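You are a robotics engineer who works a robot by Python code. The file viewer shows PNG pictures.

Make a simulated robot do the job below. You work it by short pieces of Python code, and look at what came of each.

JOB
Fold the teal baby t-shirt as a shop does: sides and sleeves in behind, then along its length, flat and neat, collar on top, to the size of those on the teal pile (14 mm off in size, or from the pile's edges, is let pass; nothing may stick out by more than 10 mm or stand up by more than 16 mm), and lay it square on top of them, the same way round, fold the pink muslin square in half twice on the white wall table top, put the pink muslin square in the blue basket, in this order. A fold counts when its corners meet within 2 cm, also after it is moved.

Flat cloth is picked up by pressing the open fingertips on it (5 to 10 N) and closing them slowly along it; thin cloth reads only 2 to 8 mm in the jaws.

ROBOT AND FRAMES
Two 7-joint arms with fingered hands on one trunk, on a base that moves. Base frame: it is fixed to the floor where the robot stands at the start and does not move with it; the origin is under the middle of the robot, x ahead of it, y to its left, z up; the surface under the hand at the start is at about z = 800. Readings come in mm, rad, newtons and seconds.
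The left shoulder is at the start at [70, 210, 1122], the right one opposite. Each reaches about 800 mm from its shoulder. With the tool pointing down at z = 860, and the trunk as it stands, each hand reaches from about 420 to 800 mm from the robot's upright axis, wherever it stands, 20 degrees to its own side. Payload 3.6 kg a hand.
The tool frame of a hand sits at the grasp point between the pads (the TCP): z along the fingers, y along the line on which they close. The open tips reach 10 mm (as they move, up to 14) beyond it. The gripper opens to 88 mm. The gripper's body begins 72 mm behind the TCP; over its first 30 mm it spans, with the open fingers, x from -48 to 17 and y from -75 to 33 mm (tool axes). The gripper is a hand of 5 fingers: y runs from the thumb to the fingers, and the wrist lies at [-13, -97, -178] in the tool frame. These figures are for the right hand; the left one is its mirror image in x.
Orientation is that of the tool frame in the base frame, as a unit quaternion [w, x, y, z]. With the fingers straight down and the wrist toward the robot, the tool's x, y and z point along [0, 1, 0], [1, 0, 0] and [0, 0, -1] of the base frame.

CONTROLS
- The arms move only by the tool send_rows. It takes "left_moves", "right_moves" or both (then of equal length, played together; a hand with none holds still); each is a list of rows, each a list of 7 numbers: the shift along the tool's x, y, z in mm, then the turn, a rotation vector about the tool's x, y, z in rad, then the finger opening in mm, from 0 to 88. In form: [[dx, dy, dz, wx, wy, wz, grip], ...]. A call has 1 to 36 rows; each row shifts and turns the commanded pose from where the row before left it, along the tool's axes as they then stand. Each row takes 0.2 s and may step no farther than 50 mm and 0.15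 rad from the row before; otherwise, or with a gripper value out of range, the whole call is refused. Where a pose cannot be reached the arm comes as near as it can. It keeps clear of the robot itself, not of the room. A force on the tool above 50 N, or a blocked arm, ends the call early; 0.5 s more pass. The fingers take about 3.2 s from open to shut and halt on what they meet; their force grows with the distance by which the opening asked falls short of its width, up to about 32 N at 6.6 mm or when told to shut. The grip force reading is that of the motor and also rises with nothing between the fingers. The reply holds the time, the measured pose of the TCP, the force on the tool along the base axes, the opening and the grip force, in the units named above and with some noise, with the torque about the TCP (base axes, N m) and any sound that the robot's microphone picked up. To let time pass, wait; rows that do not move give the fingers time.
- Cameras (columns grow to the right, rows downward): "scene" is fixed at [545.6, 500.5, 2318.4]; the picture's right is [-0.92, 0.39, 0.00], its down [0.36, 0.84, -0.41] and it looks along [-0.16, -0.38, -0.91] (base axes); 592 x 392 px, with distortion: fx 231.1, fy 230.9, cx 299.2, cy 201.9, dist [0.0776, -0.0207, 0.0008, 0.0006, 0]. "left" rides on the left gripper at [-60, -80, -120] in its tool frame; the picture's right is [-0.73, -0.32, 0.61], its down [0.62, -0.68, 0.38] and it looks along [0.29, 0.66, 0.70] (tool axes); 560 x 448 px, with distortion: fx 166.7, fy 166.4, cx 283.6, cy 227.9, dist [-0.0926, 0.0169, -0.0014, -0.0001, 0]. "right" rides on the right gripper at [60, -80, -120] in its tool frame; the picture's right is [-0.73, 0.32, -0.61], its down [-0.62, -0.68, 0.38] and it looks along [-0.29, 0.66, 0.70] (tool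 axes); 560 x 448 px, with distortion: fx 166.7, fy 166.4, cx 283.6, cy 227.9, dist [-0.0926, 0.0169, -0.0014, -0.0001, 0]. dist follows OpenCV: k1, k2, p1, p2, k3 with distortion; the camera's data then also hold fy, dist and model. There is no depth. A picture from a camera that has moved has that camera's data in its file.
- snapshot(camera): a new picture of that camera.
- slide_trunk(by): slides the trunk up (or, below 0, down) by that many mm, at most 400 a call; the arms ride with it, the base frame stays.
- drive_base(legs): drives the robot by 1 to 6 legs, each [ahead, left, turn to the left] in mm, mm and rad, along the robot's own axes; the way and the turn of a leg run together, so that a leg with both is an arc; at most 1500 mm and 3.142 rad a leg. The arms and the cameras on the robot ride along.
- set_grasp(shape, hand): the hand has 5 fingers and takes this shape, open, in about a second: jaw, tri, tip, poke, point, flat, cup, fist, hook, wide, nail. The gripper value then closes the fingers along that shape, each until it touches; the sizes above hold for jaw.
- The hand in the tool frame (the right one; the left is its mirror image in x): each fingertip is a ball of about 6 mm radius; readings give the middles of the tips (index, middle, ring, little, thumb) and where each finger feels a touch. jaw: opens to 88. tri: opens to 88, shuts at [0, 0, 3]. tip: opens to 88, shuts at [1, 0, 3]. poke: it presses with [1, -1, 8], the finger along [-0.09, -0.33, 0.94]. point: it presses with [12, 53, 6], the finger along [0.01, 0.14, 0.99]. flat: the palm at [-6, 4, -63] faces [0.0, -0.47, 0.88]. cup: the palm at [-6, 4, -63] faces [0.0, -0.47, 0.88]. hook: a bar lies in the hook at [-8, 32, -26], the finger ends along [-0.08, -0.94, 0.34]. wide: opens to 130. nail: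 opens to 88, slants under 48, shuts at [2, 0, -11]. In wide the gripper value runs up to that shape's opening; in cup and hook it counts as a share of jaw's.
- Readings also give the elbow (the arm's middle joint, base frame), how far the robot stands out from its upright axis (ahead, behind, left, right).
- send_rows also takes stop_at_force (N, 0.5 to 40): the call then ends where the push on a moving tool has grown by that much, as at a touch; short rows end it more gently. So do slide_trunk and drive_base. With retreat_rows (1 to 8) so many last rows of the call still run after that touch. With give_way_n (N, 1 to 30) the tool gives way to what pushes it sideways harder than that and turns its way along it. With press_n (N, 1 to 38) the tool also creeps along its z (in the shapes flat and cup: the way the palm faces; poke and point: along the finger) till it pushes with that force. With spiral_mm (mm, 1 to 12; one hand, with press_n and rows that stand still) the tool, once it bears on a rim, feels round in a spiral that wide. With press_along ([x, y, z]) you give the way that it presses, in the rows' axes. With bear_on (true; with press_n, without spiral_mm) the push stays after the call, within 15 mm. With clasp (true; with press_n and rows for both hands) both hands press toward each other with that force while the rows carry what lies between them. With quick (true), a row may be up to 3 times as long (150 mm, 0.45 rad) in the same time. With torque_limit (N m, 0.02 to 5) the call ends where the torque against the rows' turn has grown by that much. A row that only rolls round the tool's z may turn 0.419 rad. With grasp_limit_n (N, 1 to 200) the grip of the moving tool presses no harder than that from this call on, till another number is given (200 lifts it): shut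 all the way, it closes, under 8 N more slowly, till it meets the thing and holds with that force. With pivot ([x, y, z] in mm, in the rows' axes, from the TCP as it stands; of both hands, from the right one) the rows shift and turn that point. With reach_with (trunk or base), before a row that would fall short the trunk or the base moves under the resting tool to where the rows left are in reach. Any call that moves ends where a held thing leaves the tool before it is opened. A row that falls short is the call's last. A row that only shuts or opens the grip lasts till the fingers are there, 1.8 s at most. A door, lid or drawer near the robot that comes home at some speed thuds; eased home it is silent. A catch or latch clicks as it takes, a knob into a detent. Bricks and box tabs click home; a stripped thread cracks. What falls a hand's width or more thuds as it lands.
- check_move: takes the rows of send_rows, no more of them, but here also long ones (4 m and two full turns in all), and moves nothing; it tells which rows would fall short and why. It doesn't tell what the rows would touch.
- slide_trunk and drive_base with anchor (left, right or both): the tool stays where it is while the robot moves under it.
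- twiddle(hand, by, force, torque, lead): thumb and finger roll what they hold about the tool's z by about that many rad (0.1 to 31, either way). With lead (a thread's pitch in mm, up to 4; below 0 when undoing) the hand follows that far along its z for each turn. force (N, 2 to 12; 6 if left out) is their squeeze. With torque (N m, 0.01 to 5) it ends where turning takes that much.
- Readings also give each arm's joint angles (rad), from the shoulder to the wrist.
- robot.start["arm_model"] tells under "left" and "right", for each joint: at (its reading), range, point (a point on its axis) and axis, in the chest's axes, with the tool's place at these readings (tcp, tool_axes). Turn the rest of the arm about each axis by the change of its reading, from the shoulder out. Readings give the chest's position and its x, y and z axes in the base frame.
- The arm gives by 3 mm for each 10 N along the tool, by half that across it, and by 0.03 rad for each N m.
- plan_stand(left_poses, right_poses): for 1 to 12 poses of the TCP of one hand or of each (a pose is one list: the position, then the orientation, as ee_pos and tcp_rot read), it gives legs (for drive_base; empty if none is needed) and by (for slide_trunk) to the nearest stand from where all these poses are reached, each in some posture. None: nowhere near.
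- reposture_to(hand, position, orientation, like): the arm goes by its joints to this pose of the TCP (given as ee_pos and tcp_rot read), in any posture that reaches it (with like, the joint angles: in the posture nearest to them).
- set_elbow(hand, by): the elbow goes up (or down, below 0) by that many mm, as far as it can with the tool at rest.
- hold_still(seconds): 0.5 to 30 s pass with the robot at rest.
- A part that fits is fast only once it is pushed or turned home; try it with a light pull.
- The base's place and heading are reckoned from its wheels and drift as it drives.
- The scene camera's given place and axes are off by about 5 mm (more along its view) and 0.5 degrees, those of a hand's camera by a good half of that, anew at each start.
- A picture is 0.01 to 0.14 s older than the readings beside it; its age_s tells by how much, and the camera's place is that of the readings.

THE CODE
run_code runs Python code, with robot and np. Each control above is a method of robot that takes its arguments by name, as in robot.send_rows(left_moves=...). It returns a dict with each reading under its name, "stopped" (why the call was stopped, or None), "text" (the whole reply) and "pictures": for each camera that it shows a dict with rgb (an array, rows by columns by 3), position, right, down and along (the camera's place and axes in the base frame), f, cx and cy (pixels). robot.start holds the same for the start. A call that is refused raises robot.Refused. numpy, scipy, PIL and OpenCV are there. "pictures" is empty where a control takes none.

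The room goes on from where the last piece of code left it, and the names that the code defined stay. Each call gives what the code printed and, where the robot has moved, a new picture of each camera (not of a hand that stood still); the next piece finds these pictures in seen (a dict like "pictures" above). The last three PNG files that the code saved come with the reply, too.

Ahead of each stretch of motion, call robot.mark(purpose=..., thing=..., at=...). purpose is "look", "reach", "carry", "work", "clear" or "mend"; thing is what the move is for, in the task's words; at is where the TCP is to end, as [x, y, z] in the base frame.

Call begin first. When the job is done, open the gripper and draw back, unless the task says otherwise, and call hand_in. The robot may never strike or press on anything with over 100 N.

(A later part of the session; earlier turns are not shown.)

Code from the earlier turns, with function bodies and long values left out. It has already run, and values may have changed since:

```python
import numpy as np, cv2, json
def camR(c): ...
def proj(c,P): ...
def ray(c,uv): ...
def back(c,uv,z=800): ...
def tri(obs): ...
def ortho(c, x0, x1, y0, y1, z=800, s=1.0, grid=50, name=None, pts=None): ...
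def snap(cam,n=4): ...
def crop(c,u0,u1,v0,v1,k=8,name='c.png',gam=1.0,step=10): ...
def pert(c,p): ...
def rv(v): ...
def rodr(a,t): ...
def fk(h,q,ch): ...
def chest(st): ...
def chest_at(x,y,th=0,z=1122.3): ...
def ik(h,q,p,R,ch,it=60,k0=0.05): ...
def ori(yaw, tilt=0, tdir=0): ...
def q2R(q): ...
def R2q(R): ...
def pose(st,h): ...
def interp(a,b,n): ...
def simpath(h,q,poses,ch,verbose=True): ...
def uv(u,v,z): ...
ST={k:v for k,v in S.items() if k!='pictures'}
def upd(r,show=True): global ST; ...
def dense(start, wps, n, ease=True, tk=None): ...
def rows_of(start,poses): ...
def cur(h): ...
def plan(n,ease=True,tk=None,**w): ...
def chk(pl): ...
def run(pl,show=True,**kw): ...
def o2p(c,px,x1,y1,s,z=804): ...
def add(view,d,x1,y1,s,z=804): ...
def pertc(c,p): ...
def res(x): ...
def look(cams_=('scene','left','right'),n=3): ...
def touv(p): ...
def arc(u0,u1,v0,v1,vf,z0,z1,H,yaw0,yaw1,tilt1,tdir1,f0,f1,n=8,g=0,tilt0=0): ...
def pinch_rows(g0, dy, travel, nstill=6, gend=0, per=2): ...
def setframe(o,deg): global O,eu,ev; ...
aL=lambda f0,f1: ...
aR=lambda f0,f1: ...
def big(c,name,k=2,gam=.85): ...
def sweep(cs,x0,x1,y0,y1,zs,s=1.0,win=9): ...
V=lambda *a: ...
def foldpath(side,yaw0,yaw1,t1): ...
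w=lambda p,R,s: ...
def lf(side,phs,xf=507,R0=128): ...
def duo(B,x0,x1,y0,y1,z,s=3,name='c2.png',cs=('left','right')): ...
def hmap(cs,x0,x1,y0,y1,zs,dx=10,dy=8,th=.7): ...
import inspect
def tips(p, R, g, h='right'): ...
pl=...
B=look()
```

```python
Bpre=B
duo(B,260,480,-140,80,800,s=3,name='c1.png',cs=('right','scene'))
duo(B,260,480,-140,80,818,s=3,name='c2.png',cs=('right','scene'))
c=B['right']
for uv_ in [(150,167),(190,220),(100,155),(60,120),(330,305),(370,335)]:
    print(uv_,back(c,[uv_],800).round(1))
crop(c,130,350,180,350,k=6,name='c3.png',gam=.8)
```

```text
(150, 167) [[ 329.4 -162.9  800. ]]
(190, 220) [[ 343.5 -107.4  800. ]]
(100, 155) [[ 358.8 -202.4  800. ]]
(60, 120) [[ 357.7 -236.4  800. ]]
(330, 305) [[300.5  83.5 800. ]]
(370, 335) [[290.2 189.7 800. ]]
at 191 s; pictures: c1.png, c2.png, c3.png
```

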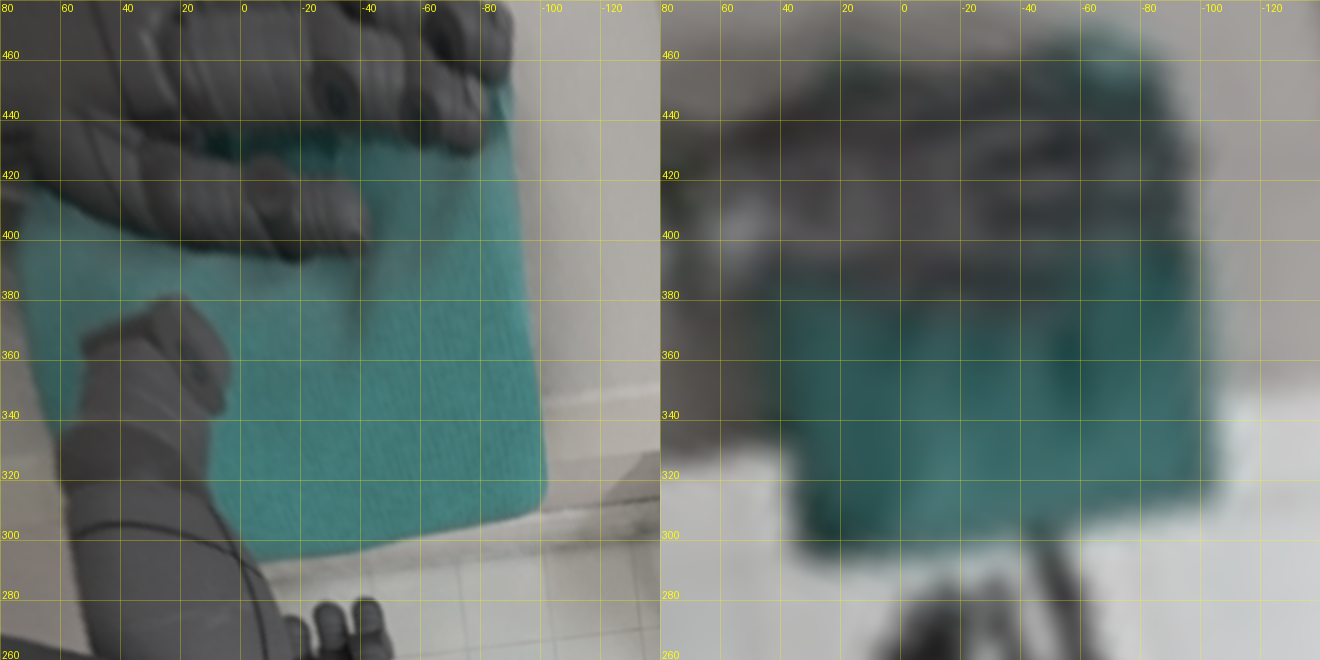

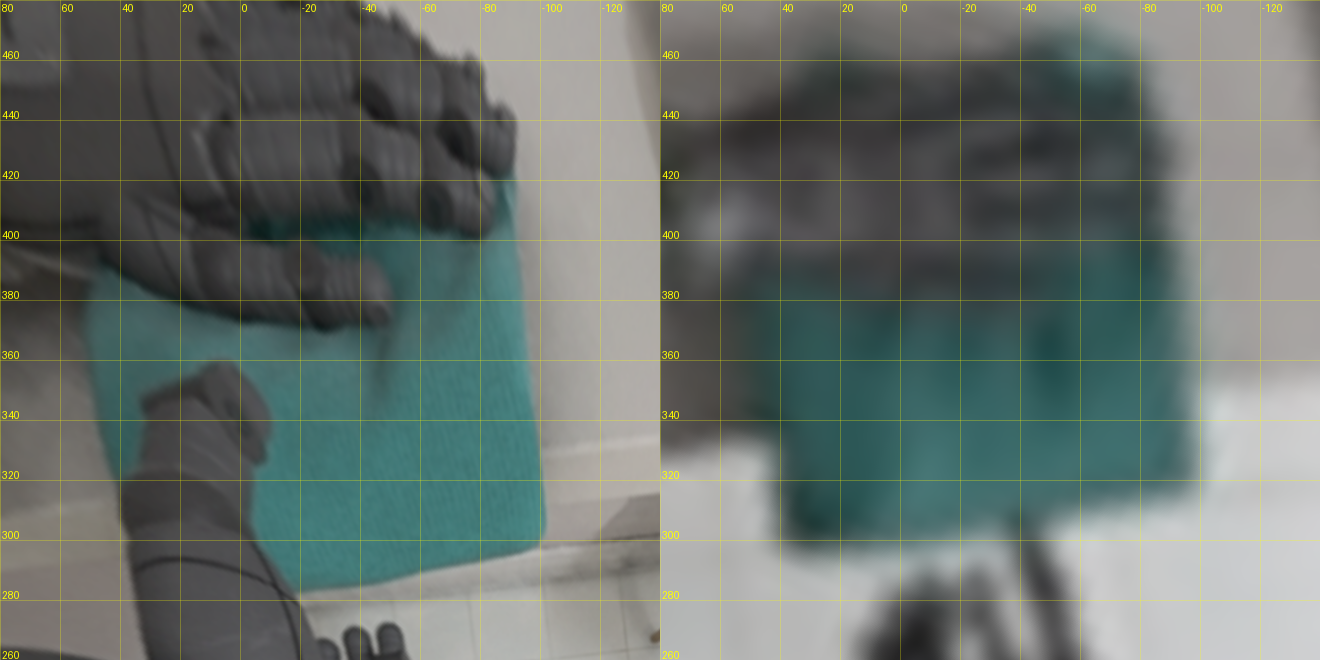

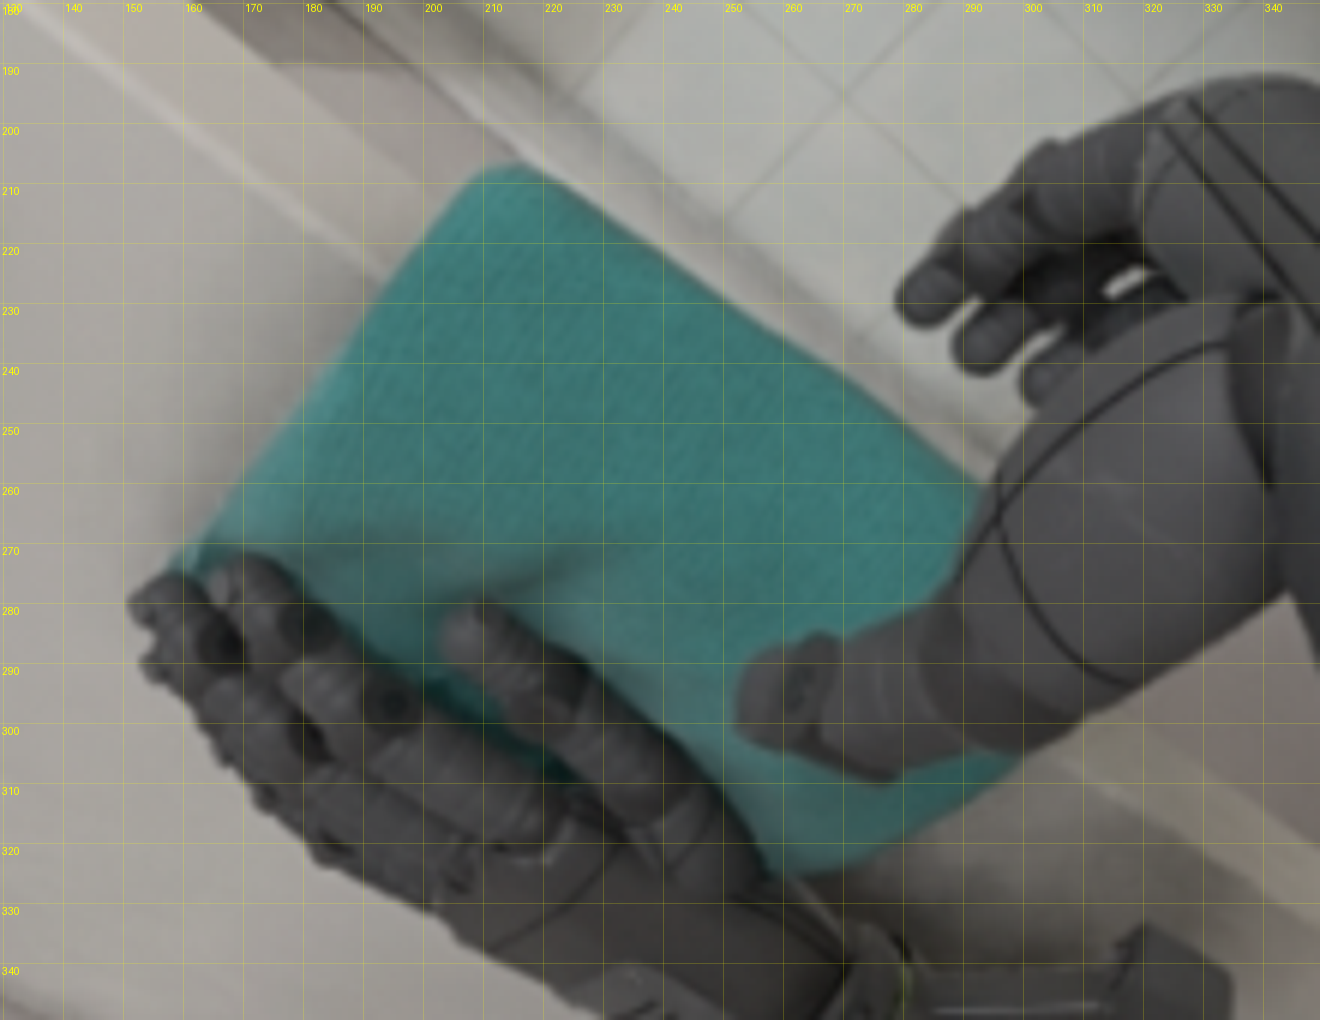

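```python
robot.mark(purpose='reach',thing='fold end of the teal baby t-shirt',at=[327,-29,809])
pl=plan(7,right=[(V(310,-30.5,815),ori(187,68,7),52),(V(327,-29,810),ori(187,68,7),40)])
p,R,g=pl['right'][-1]
pl['right']+= [(V(327,-29,809.5),R,28),(V(327,-29,809),R,18),(V(327,-29,809),R,0),(V(327,-29,809),R,0),(V(327,-29,809),R,0)]
r=run(pl,grasp_limit_n=7)
print(r['text'][:1500])
B=look()
for c in ['left','right']: big(B[c],c+'.png')
```

```text
t 196.0 stopped None
  left [410.5, -19.7, 759.6] F [0.0, -0.9, 5.2] open 80.6 ff 0.2 elbow [177.0, 296.0, 989.0]
  right [326.8, -29.0, 808.2] F [0.5, -1.3, 0.8] open 10.9 ff 6.9 elbow [246.0, -281.0, 1109.0]
  err right [-0.2  0.  -0.8] deg 0.4
t: 196.0
left_ee_pos: [410.5, -19.7, 759.6]
left_tcp_rot: [0.258, 0.964, 0.057, 0.014]
left_contact_force: [0.0, -0.9, 5.2]
left_mean force: [0.0, -0.93, 5.32]
left_still pressing with: 5
left_ft_torque: [0.11, 0.17, -0.05]
left_opening: 80.6
left_finger_force: 0.2
left_shape: flat
left_fingertips: [[-9.8, 80.1, -21.6], [9.2, 88.7, -17.8], [27.7, 82.2, -20.4], [46.7, 63.3, -31.0], [-28.1, 48.5, -40.2]]
left_joint angles: [0.82, 0.372, -1.295, 1.016, 2.356, -0.731, -1.695]
left_elbow: [177.0, 296.0, 989.0]
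right_ee_pos: [326.8, -29.0, 808.2]
right_tcp_rot: [-0.416, 0.621, -0.55, 0.373]
right_contact_force: [0.5, -1.3, 0.8]
right_mean force: [0.35, -1.15, 0.66]
right_ft_torque: [0.15, 0.08, 0.06]
right_opening: 10.9
right_finger_force: 6.9
right_shape: jaw
right_fingertips: [[4.6, 10.7, 2.7], [-8.2, 10.1, 3.4], [-23.0, 5.7, 1.2], [-35.6, 8.0, -10.3], [0.9, -7.9, 0.9]]
right_joint angles: [1.367, 0.314, -2.149, 2.005, 0.518, -1.267, -1.173]
right_elbow: [246.0, -281.0, 1109.0]
right joints allow a turn about the tool's z of: [2.443, -0.698]
trunk travel left (down, up): [-722.0, 218.0]
robot x, y, heading: [-116.9, 0.1, 0.002]
stands out: [580.0, 270.0, 370.0, 350.0]
chest position: [-111.6, 0.3, 1185.2]
chest axes: [[1.0, 0.0021, -0.0021], [-0.0021, 1.0, -0.0003], [0.0021, 0.0003, 1.0]]
at 197 s; pictures: scene, right, left.png, right.png
```

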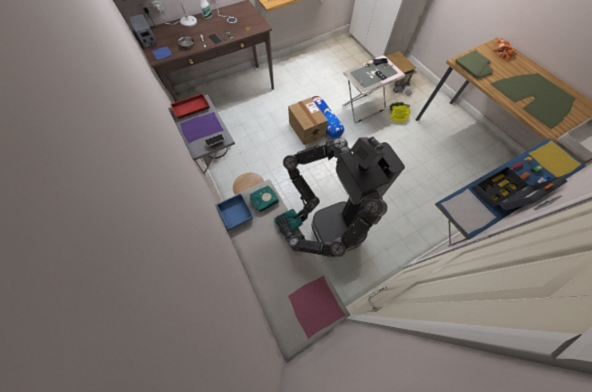

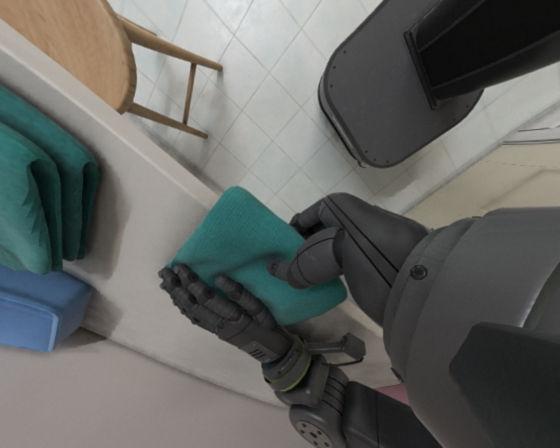

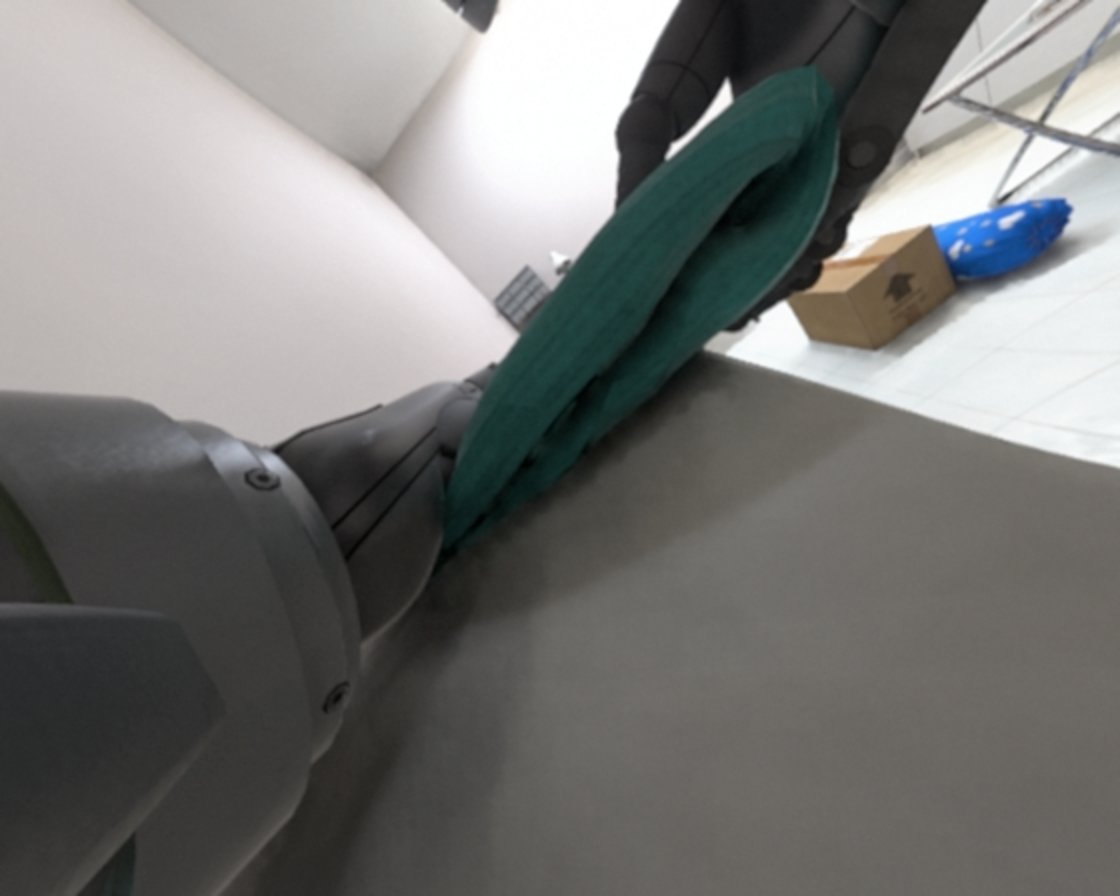

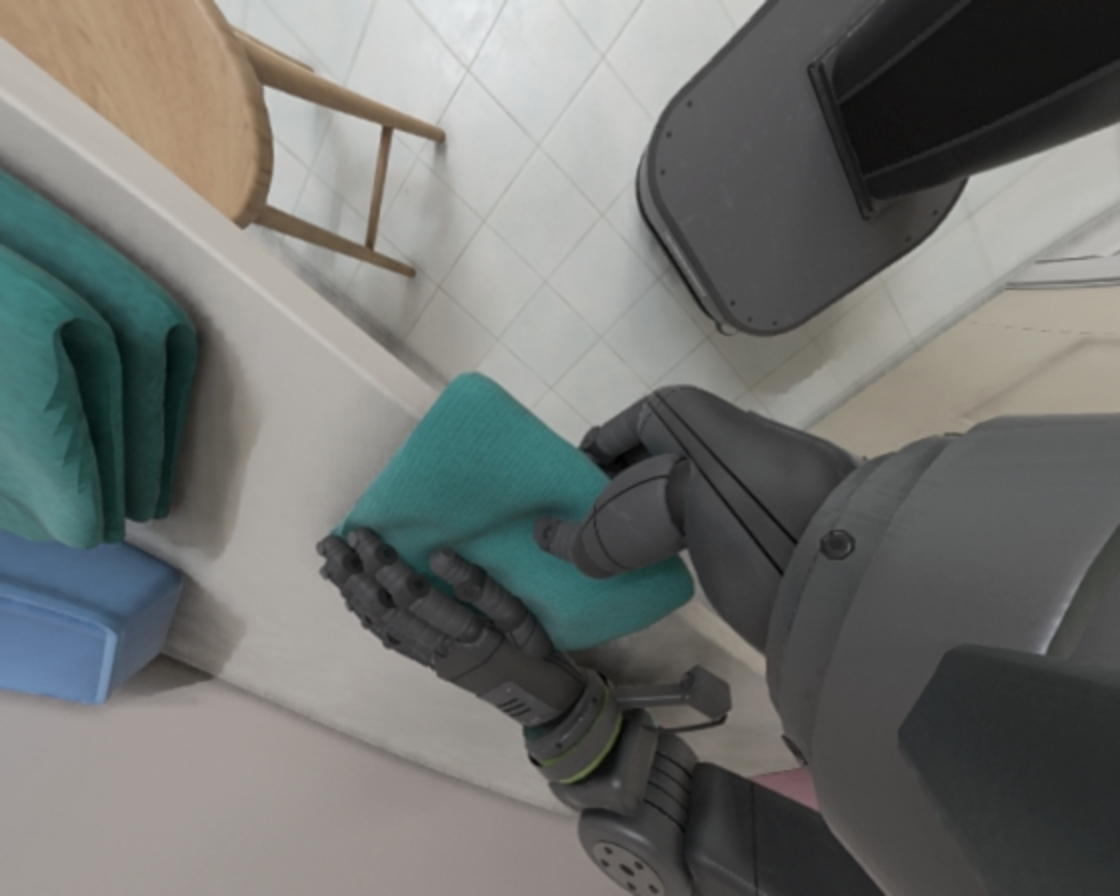

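```python
RL=ori(-83,29.5,-83)
pL,_,_=cur('left')
lw=[(pL+V(0,3,22),RL,88),(V(425,40,830),ori(-80,25,-80),88),(V(445,130,865),ori(-75,18,-75),88),(V(455,160,870),ori(-72,15,-72),88)]
rw=[(V(332,-28,835),ori(187,67,7),0),(V(352,-27,880),ori(187,56,7),0),(V(388,-30,925),ori(183,42,7),0),(V(425,-45,975),ori(165,27,5),0)]
simpath('right',ST['right_joint angles'],[w[:2] for w in rw]+[(V(450,-120,1010),ori(90,8,0)),(V(470,-220,1020),ori(25,10,10)),(V(470,-250,985),ori(10,30,10)),(V(445,-256,900),ori(10,52,10)),(V(425,-260,855),ori(10,65,10)),(V(365,-270,850),ori(10,65,10))],chest(ST))
simpath('left',ST['left_joint angles'],[w[:2] for w in lw]+[(V(470,0,860),ori(-78,22,-78)),(V(500,-225,810),ori(-80,29.5,-80)),(V(500,-235,795),ori(-80,29.5,-80))],chest(ST));
```

```text
right [332. -28. 835.] err 0.0 q [1.43, 0.33, -2.1, 2.04, 0.61, -1.27, -1.22] marg 0.14 elbow [ 250. -288. 1127.]
right [352. -27. 880.] err 0.0 q [1.59, 0.36, -2.02, 1.99, 1.04, -1.18, -1.46] marg 0.23 elbow [ 254. -293. 1179.]
right [388. -30. 925.] err 0.0 q [1.7, 0.36, -1.92, 1.74, 1.56, -1.18, -1.83] marg 0.23 elbow [ 253. -294. 1212.]
right [425. -45. 975.] err 0.0 q [1.73, 0.36, -1.84, 1.4, 2.0, -1.32, -1.98] marg 0.09 elbow [ 252. -293. 1223.]
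right [ 450. -120. 1010.] err 0.0 q [1.58, 0.73, -1.57, 1.48, 2.01, -1.06, -0.98] marg 0.35 elbow [ 205. -395. 1187.]
right [ 470. -220. 1020.] err 0.0 q [1.5, 1.06, -1.5, 1.85, 1.15, -0.86, 0.48] marg 0.56 elbow [ 133. -464. 1174.]
right [ 470. -250.  985.] err 0.0 q [1.11, 1.19, -1.35, 2.02, 0.27, -0.69, 1.24] marg 0.49 elbow [  86. -486. 1129.]
right [ 445. -256.  900.] err 0.0 q [0.45, 1.1, -1.05, 1.89, -1.04, -0.66, 2.11] marg 0.62 elbow [  40. -473. 1045.]
right [ 425. -260.  855.] err 0.0 q [0.29, 0.96, -1.04, 1.66, -1.62, -0.88, 2.54] marg 0.47 elbow [  27. -449. 1002.]
right [ 365. -270.  850.] err 0.0 q [0.13, 1.07, -1.03, 1.79, -1.66, -1.0, 2.53] marg 0.41 elbow [  -5. -468. 1019.]
left [410. -17. 782.] err 0.0 q [0.8, 0.41, -1.22, 1.12, 2.22, -0.74, -1.56] marg 0.64 elbow [173. 307. 990.]
left [425.  40. 830.] err 0.0 q [0.85, 0.58, -1.15, 1.31, 2.04, -0.77, -1.29] marg 0.64 elbow [ 167.  354. 1014.]
left [445. 130. 865.] err 0.0 q [0.91, 0.74, -1.09, 1.36, 1.95, -0.89, -1.14] marg 0.53 elbow [ 156.  397. 1046.]
left [455. 160. 870.] err 0.0 q [0.93, 0.77, -1.08, 1.34, 1.91, -0.92, -1.09] marg 0.50 elbow [ 155.  405. 1054.]
left [470.   0. 860.] err 0.0 q [0.92, 0.39, -1.04, 1.15, 1.81, -0.86, -1.11] marg 0.55 elbow [ 199.  302. 1019.]
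left [ 500. -225.  810.] err 56.0 q [1.02, -0.38, -0.75, 0.1, 1.87, -0.79, -1.75] marg 0.02 elbow [ 204.   77. 1058.]
left [ 500. -235.  795.] err 69.8 q [0.92, -0.32, -0.78, 0.3, 1.77, -0.74, -1.63] marg 0.08 elbow [ 195.   94. 1028.]
at 197 s; pictures: none, as the robot has not moved
```

```python
robot.mark(purpose='carry',thing='folded teal baby t-shirt',at=[425,-45,975])
Lp=dense(cur('left'),lw,14,True,tk=[0,1.3,2.6,4,4.8])
Rp=dense(cur('right'),rw,17,True)
n0=7
pl={'left':Lp+[Lp[-1]]*(n0+17-14),'right':[cur('right')]*n0+Rp}
chk(pl)
r=run(pl)
B=look()
for c in ['left','right']: big(B[c],c+'.png')
```

```text
left_moves max step 42.0 rot 0.058
right_moves max step 20.6 rot 0.097
every row is in reach
left fingertips at the last pose, as now bent (base frame): [[466.0, 89.0, 909.0], [487.0, 85.0, 907.0], [502.0, 98.0, 909.0], [514.0, 124.0, 914.0], [437.0, 116.0, 919.0]]
right fingertips at the last pose, as now bent (base frame): [[417.0, -47.0, 967.0], [419.0, -33.0, 969.0], [426.0, -21.0, 975.0], [422.0, -9.0, 986.0], [433.0, -48.0, 977.0]]
t 203.3 stopped None
  left [453.7, 159.8, 868.0] F [0.0, -0.8, -0.1] open 80.6 ff 0.1 elbow [165.0, 418.0, 1098.0]
  right [425.6, -44.6, 974.6] F [-0.2, -0.1, -0.1] open 8.2 ff 7.2 elbow [249.0, -288.0, 1244.0]
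  err left [-1.3 -0.2 -2. ] deg 0.3
  err right [ 0.6  0.4 -0.4] deg 0.3
at 204 s; pictures: scene, right, left, left.png, right.png
```

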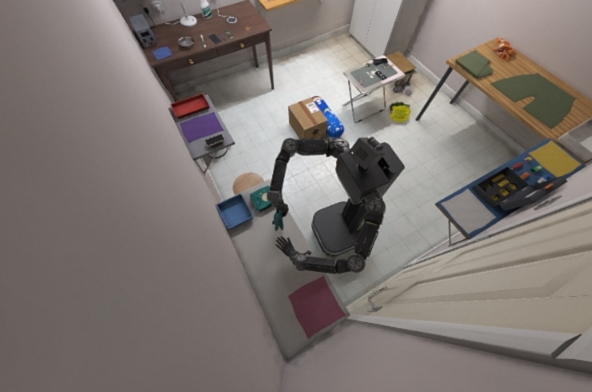

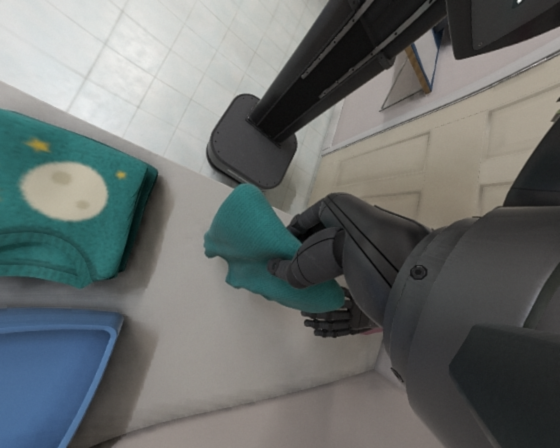

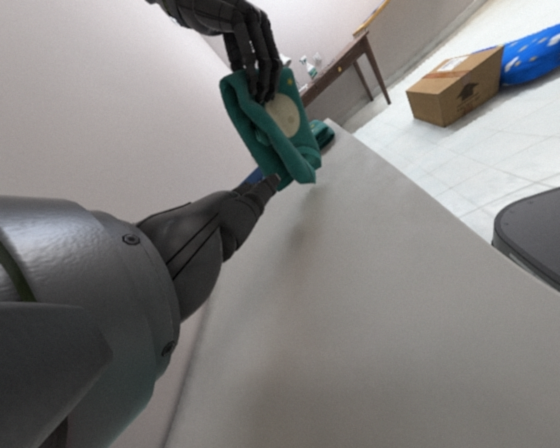

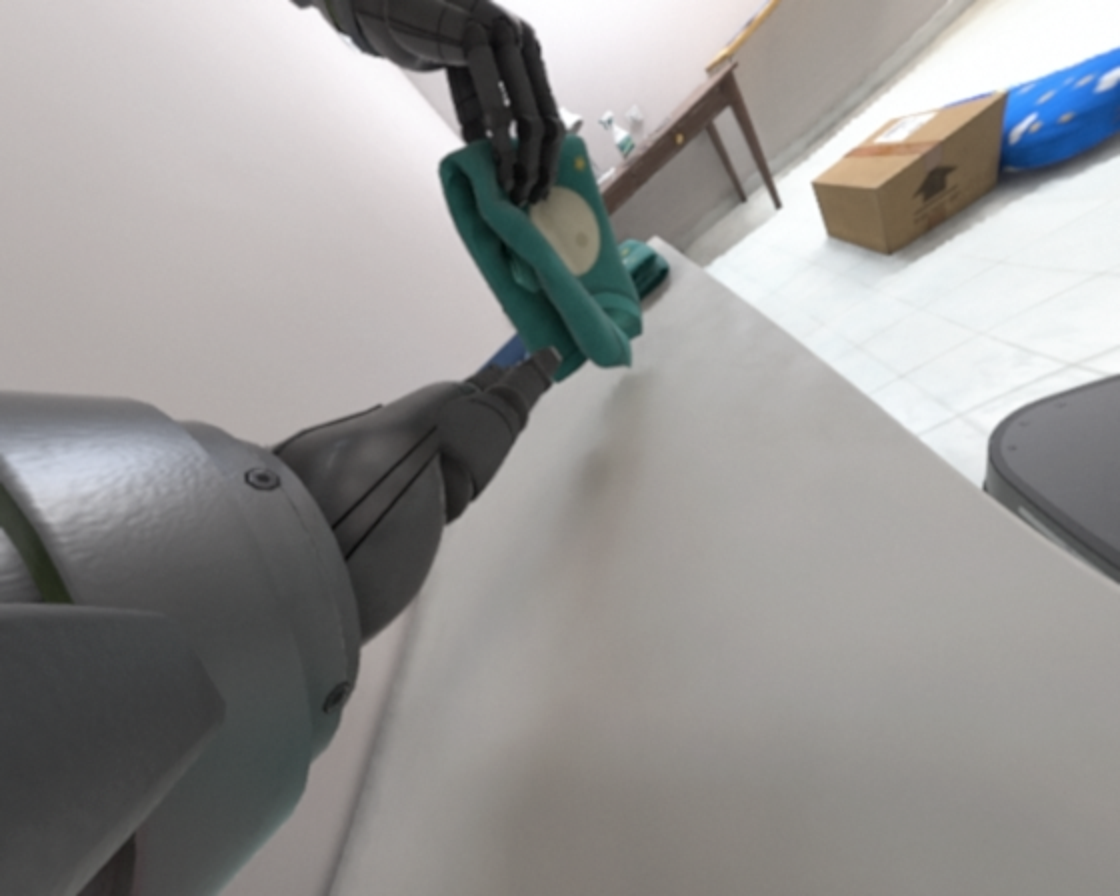

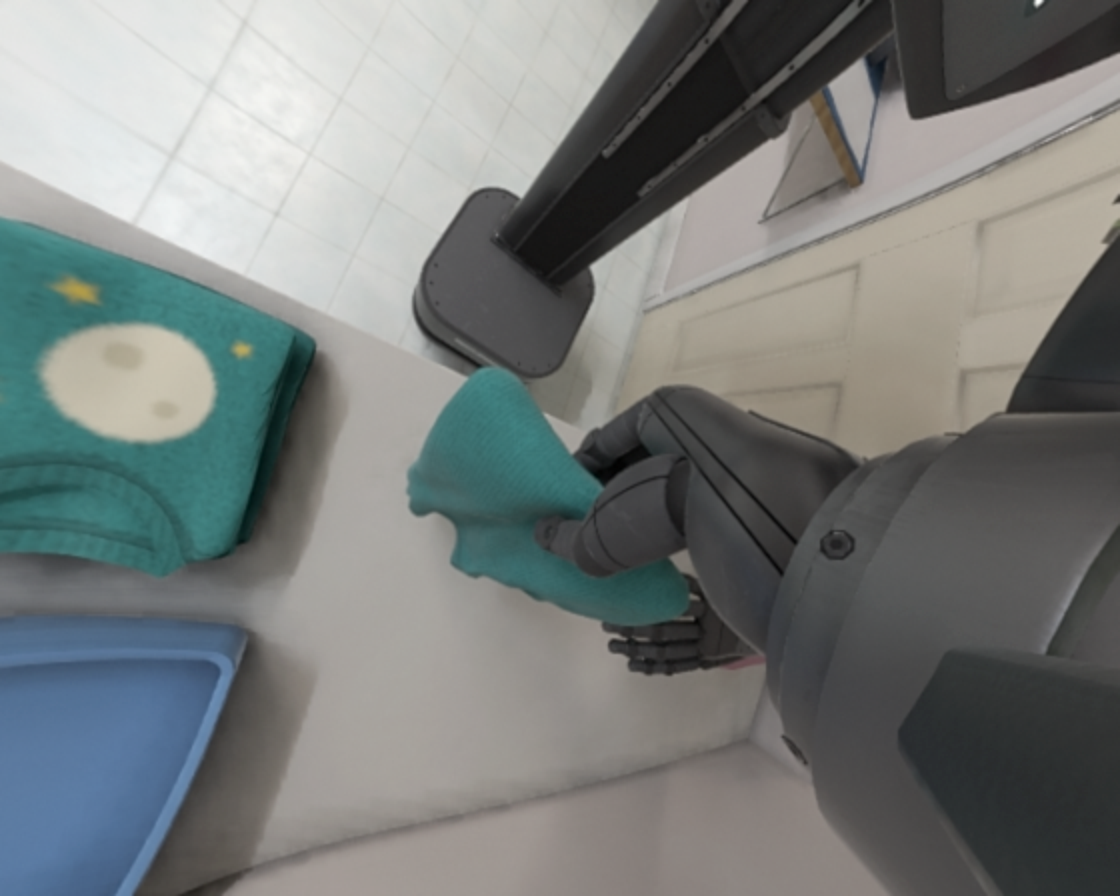

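```python
Bh=B
print(ST['chest position'],ST['right_joint angles'],B['right']['position'],B['left']['position'])
crop(B['left'],200,350,50,210,k=7,name='c1.png',gam=.7)
duo(B,360,620,-360,-140,833,s=3,name='c2.png',cs=('right','scene'))
crop(B['right'],0,180,90,320,k=5,name='c3.png',gam=.8)
```

```text
[-110.0, 0.9, 1185.5] [1.803, 0.347, -1.95, 1.414, 2.093, -1.25, -2.016] [ 427.1 -125.8 1106.4] [364.8 245.9 962. ]
at 204 s; pictures: c1.png, c2.png, c3.png
```

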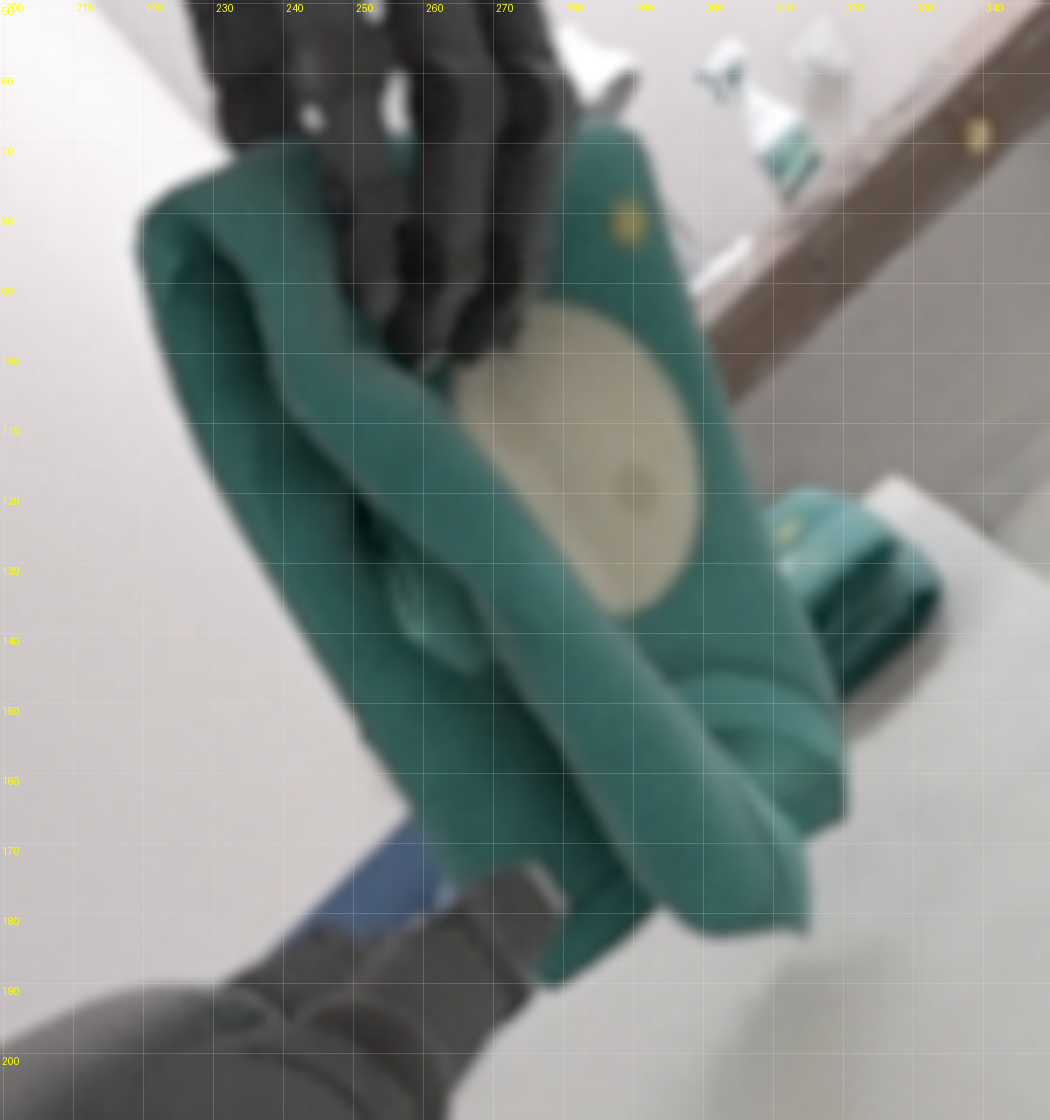

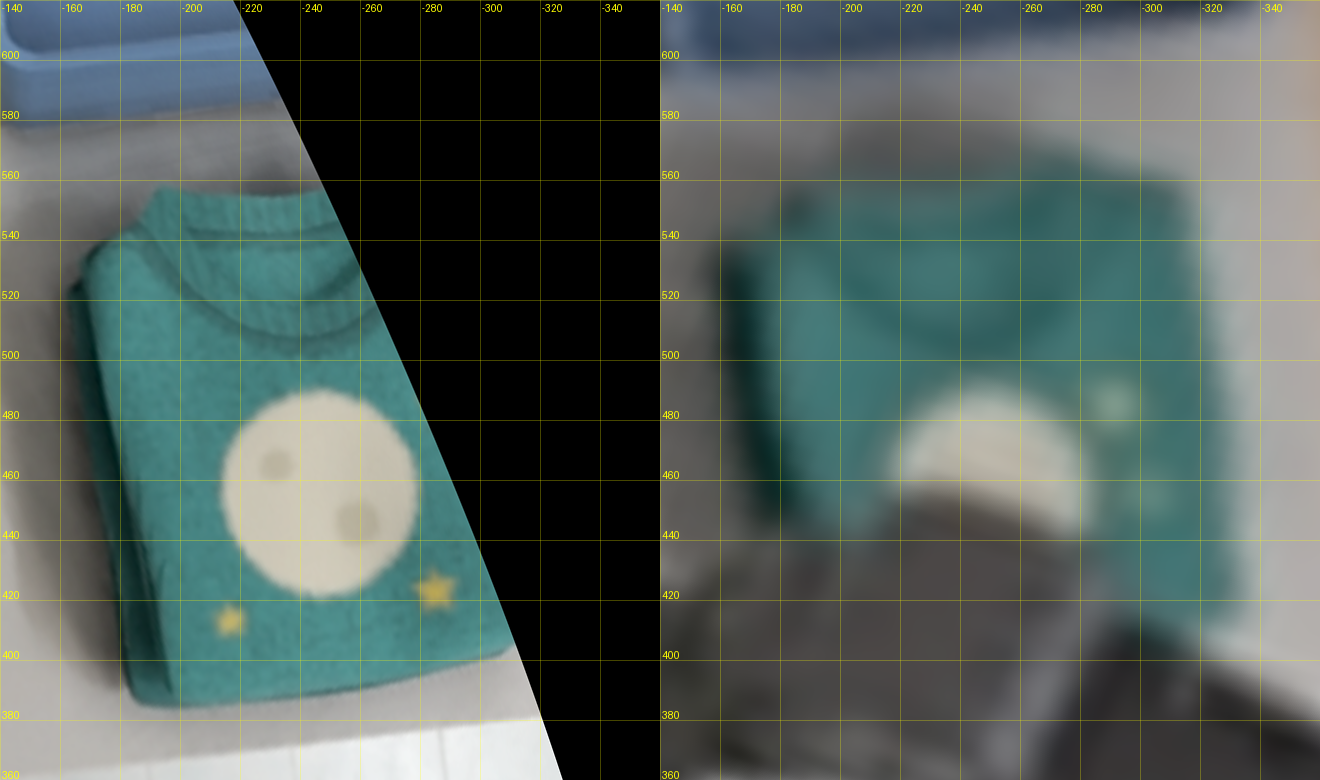

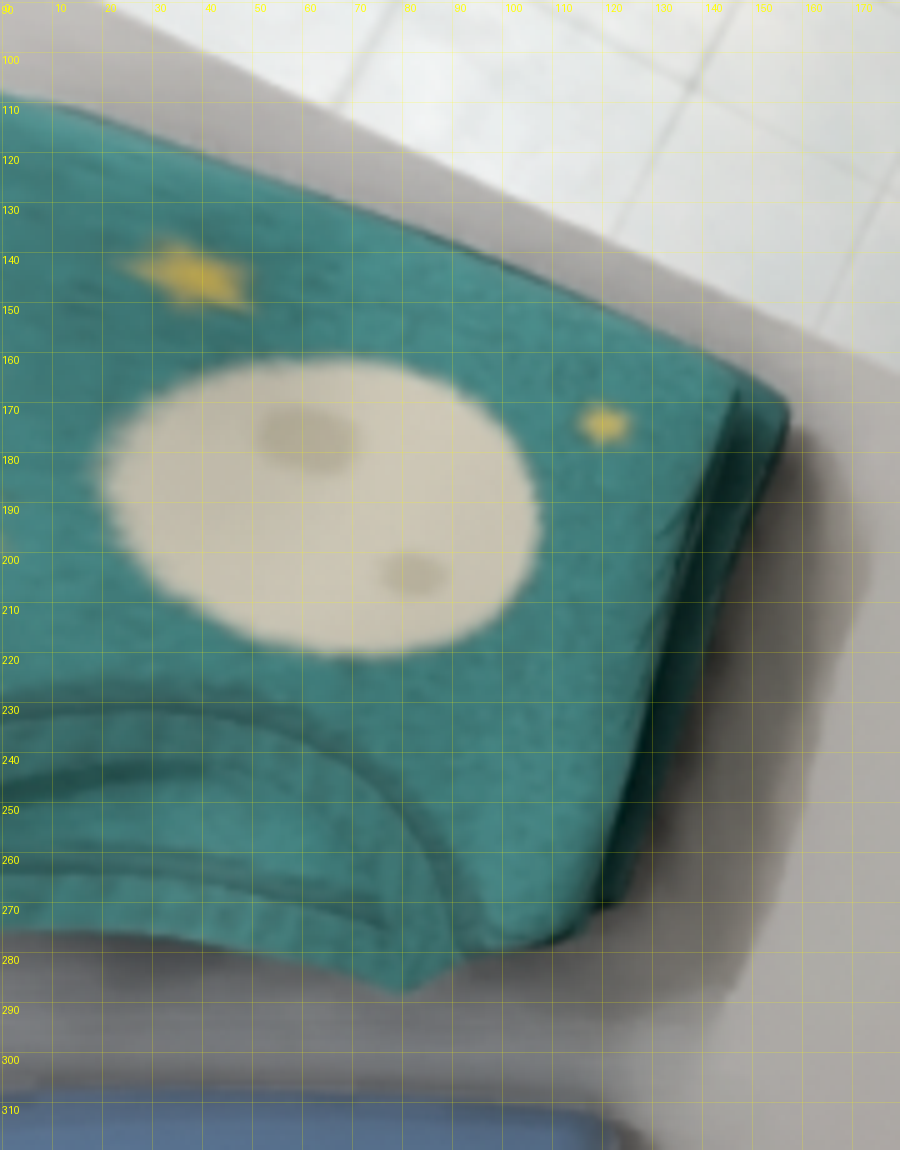

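```python
for bx,by in [(-100,-130),(-80,-150),(-60,-130)]:
    print('base',bx,by)
    ch=chest_at(bx,by,0,1185.5); d=V(bx+117,by,0)
    o=simpath('right',ST['right_joint angles'],[(V(440,-50,1000)+d,ori(90,8,0)),(V(470,-235,1020),ori(25,15,10)),(V(470,-250,995),ori(9,35,9)),(V(445,-256,900),ori(9,55,9)),(V(423,-260,855),ori(9,65,9)),(V(365,-270,850),ori(9,65,9))],ch)
    o=simpath('left',ST['left_joint angles'],[(V(470,-20,880),ori(-78,20,-78)),(V(500,-225,830),ori(-80,29.5,-80)),(V(500,-235,795),ori(-80,29.5,-80))],ch)
```

```text
base -100 -130
right [ 457. -180. 1000.] err 0.0 q [1.57, 0.6, -1.59, 1.52, 1.91, -0.98, -0.81] marg 0.44 elbow [ 244. -490. 1184.]
right [ 470. -235. 1020.] err 0.0 q [1.46, 0.84, -1.49, 2.0, 0.79, -1.0, 0.9] marg 0.42 elbow [ 200. -549. 1163.]
right [ 470. -250.  995.] err 0.0 q [1.13, 0.88, -1.42, 2.15, 0.01, -1.11, 1.42] marg 0.30 elbow [ 173. -558. 1097.]
right [ 445. -256.  900.] err 0.0 q [0.61, 0.83, -1.34, 1.96, -0.95, -1.01, 1.84] marg 0.41 elbow [ 112. -546. 1003.]
right [ 423. -260.  855.] err 0.0 q [0.4, 0.74, -1.26, 1.76, -1.42, -1.04, 2.13] marg 0.38 elbow [  78. -526.  963.]
right [ 365. -270.  850.] err 0.0 q [0.19, 0.81, -1.18, 1.89, -1.54, -1.07, 2.11] marg 0.35 elbow [  31. -542.  960.]
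left [470. -20. 880.] err 0.0 q [1.05, 0.72, -1.27, 1.32, 2.14, -0.84, -1.23] marg 0.57 elbow [ 195.  262. 1069.]
left [ 500. -225.  830.] err 0.0 q [0.92, 0.05, -0.98, 0.7, 1.95, -0.85, -1.46] marg 0.45 elbow [ 229.   72. 1013.]
left [ 500. -235.  795.] err 0.0 q [0.95, -0.13, -0.85, 0.32, 1.97, -0.93, -1.73] marg 0.27 elbow [ 232.   21. 1027.]
base -80 -150
right [ 477. -200. 1000.] err 0.0 q [1.57, 0.6, -1.59, 1.52, 1.91, -0.98, -0.81] marg 0.44 elbow [ 264. -510. 1184.]
right [ 470. -235. 1020.] err 0.0 q [1.47, 0.81, -1.51, 2.07, 0.74, -1.06, 0.99] marg 0.35 elbow [ 226. -562. 1164.]
right [ 470. -250.  995.] err 0.0 q [1.16, 0.84, -1.48, 2.21, -0.01, -1.21, 1.46] marg 0.20 elbow [ 203. -569. 1098.]
right [ 445. -256.  900.] err 0.0 q [0.62, 0.8, -1.39, 2.01, -0.95, -1.09, 1.8] marg 0.32 elbow [ 135. -559.  997.]
right [ 423. -260.  855.] err 0.0 q [0.38, 0.72, -1.29, 1.8, -1.42, -1.09, 2.06] marg 0.33 elbow [  94. -540.  956.]
right [ 365. -270.  850.] err 0.0 q [0.16, 0.77, -1.19, 1.92, -1.56, -1.1, 2.05] marg 0.32 elbow [  43. -553.  951.]
left [470. -20. 880.] err 0.0 q [1.06, 0.82, -1.34, 1.41, 2.2, -0.8, -1.26] marg 0.61 elbow [ 199.  266. 1080.]
left [ 500. -225.  830.] err 0.0 q [0.87, 0.19, -1.04, 0.94, 1.95, -0.79, -1.36] marg 0.59 elbow [ 238.   94. 1000.]
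left [ 500. -235.  795.] err 0.0 q [0.83, 0.08, -0.96, 0.75, 1.95, -0.83, -1.52] marg 0.48 elbow [234.  62. 992.]
base -60 -130
right [ 497. -180. 1000.] err 0.0 q [1.57, 0.6, -1.59, 1.52, 1.91, -0.98, -0.81] marg 0.44 elbow [ 284. -490. 1184.]
right [ 470. -235. 1020.] err 0.0 q [1.46, 0.9, -1.5, 2.16, 0.74, -1.06, 0.99] marg 0.35 elbow [ 226. -562. 1163.]
right [ 470. -250.  995.] err 0.0 q [1.13, 0.93, -1.47, 2.29, -0.03, -1.21, 1.47] marg 0.21 elbow [ 202. -569. 1100.]
right [ 445. -256.  900.] err 0.0 q [0.57, 0.88, -1.39, 2.08, -0.99, -1.1, 1.83] marg 0.32 elbow [ 137. -558. 1006.]
right [ 423. -260.  855.] err 0.0 q [0.33, 0.79, -1.29, 1.86, -1.45, -1.11, 2.09] marg 0.31 elbow [  98. -538.  965.]
right [ 365. -270.  850.] err 0.0 q [0.1, 0.84, -1.19, 1.96, -1.6, -1.13, 2.09] marg 0.29 elbow [  48. -550.  963.]
left [470. -20. 880.] err 0.0 q [1.02, 0.83, -1.32, 1.53, 2.11, -0.74, -1.16] marg 0.67 elbow [ 212.  290. 1074.]
left [ 500. -225.  830.] err 0.0 q [0.84, 0.2, -1.08, 1.05, 1.9, -0.71, -1.27] marg 0.60 elbow [252. 118. 993.]
left [ 500. -235.  795.] err 0.0 q [0.79, 0.1, -1.01, 0.88, 1.9, -0.75, -1.42] marg 0.50 elbow [245.  88. 982.]
at 204 s; pictures: none, as the robot has not moved
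```

```python
robot.mark(purpose='carry',thing='folded teal baby t-shirt',at=[472,-250,1012])
pl=plan(27,right=[(V(438,-60,1008),ori(115,12,5),0),(V(440,-85,1018),ori(55,10,8),0),(V(435,-100,1012),ori(9,22,9),0)])
chk(pl)
r=run(pl)
print(ST['right_joint angles'])
if not r['stopped']:
    r=upd(robot.drive_base(legs=[[37,-150,0]]))
    print(ST['robot x, y, heading'],ST['chest position'])
B=look()
for c in ['left','right']: big(B[c],c+'.png')
```

```text
right_moves max step 5.2 rot 0.185
every row is in reach
right fingertips at the last pose, as now bent (base frame): [[444.0, -94.0, 1013.0], [447.0, -108.0, 1013.0], [443.0, -123.0, 1014.0], [442.0, -136.0, 1023.0], [429.0, -102.0, 1009.0]]
Traceback (most recent call last):
  File "code62", line 4, in <module>
    r=run(pl)
  File "code8", line 43, in run
    r=robot.send_rows(**mv,**kw)
Refused: row 11 steps farther than a row can; nothing moved
at 204 s; pictures: scene
```

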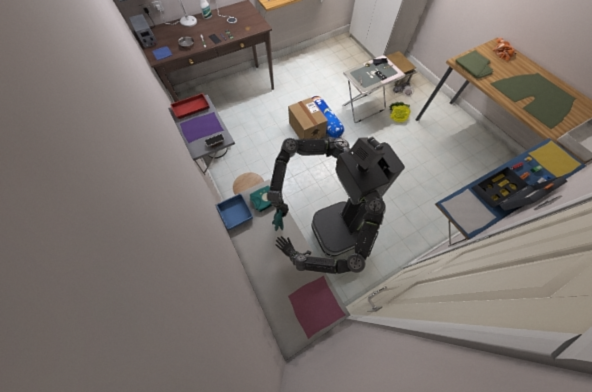

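```python
robot.mark(purpose='carry',thing='folded teal baby t-shirt',at=[472,-250,1012])
pl=plan(35,right=[(V(438,-60,1008),ori(115,12,5),0),(V(440,-85,1018),ori(55,10,8),0),(V(435,-100,1012),ori(9,22,9),0)])
a=np.array(rows_of(cur('right'),pl['right'])); print(np.linalg.norm(a[:,3:6],axis=1).max())
r=run(pl)
print(ST['right_joint angles'])
if not r['stopped']:
    r=upd(robot.drive_base(legs=[[37,-150,0]]))
    print(ST['robot x, y, heading'],ST['chest position'])
B=look()
for c in ['left','right']: big(B[c],c+'.png')
```

```text
0.14259540665813888
t 211.7 stopped None
  left [453.6, 159.6, 868.1] F [0.0, -1.0, 0.0] open 80.6 ff 0.0 elbow [165.0, 418.0, 1097.0]
  right [434.9, -101.3, 1011.6] F [-0.2, -0.6, -0.4] open 6.1 ff 7.0 elbow [192.0, -401.0, 1238.0]
  err right [-0.1 -1.3 -0.4] deg 0.4
[1.845, 0.757, -2.035, 2.159, 0.466, -1.087, 1.693]
t 213.9 stopped None
  left [491.2, 10.1, 867.8] F [-0.2, -0.5, -0.1] open 80.6 ff 0.0 elbow [202.0, 268.0, 1097.0]
  right [472.6, -251.0, 1011.9] F [0.0, -0.7, -0.7] open 6.1 ff 6.4 elbow [231.0, -552.0, 1238.0]
[-78.8, -151.2, 0.0] [-72.5, -150.2, 1184.9]
at 215 s; pictures: scene, right, left, left.png, right.png
```

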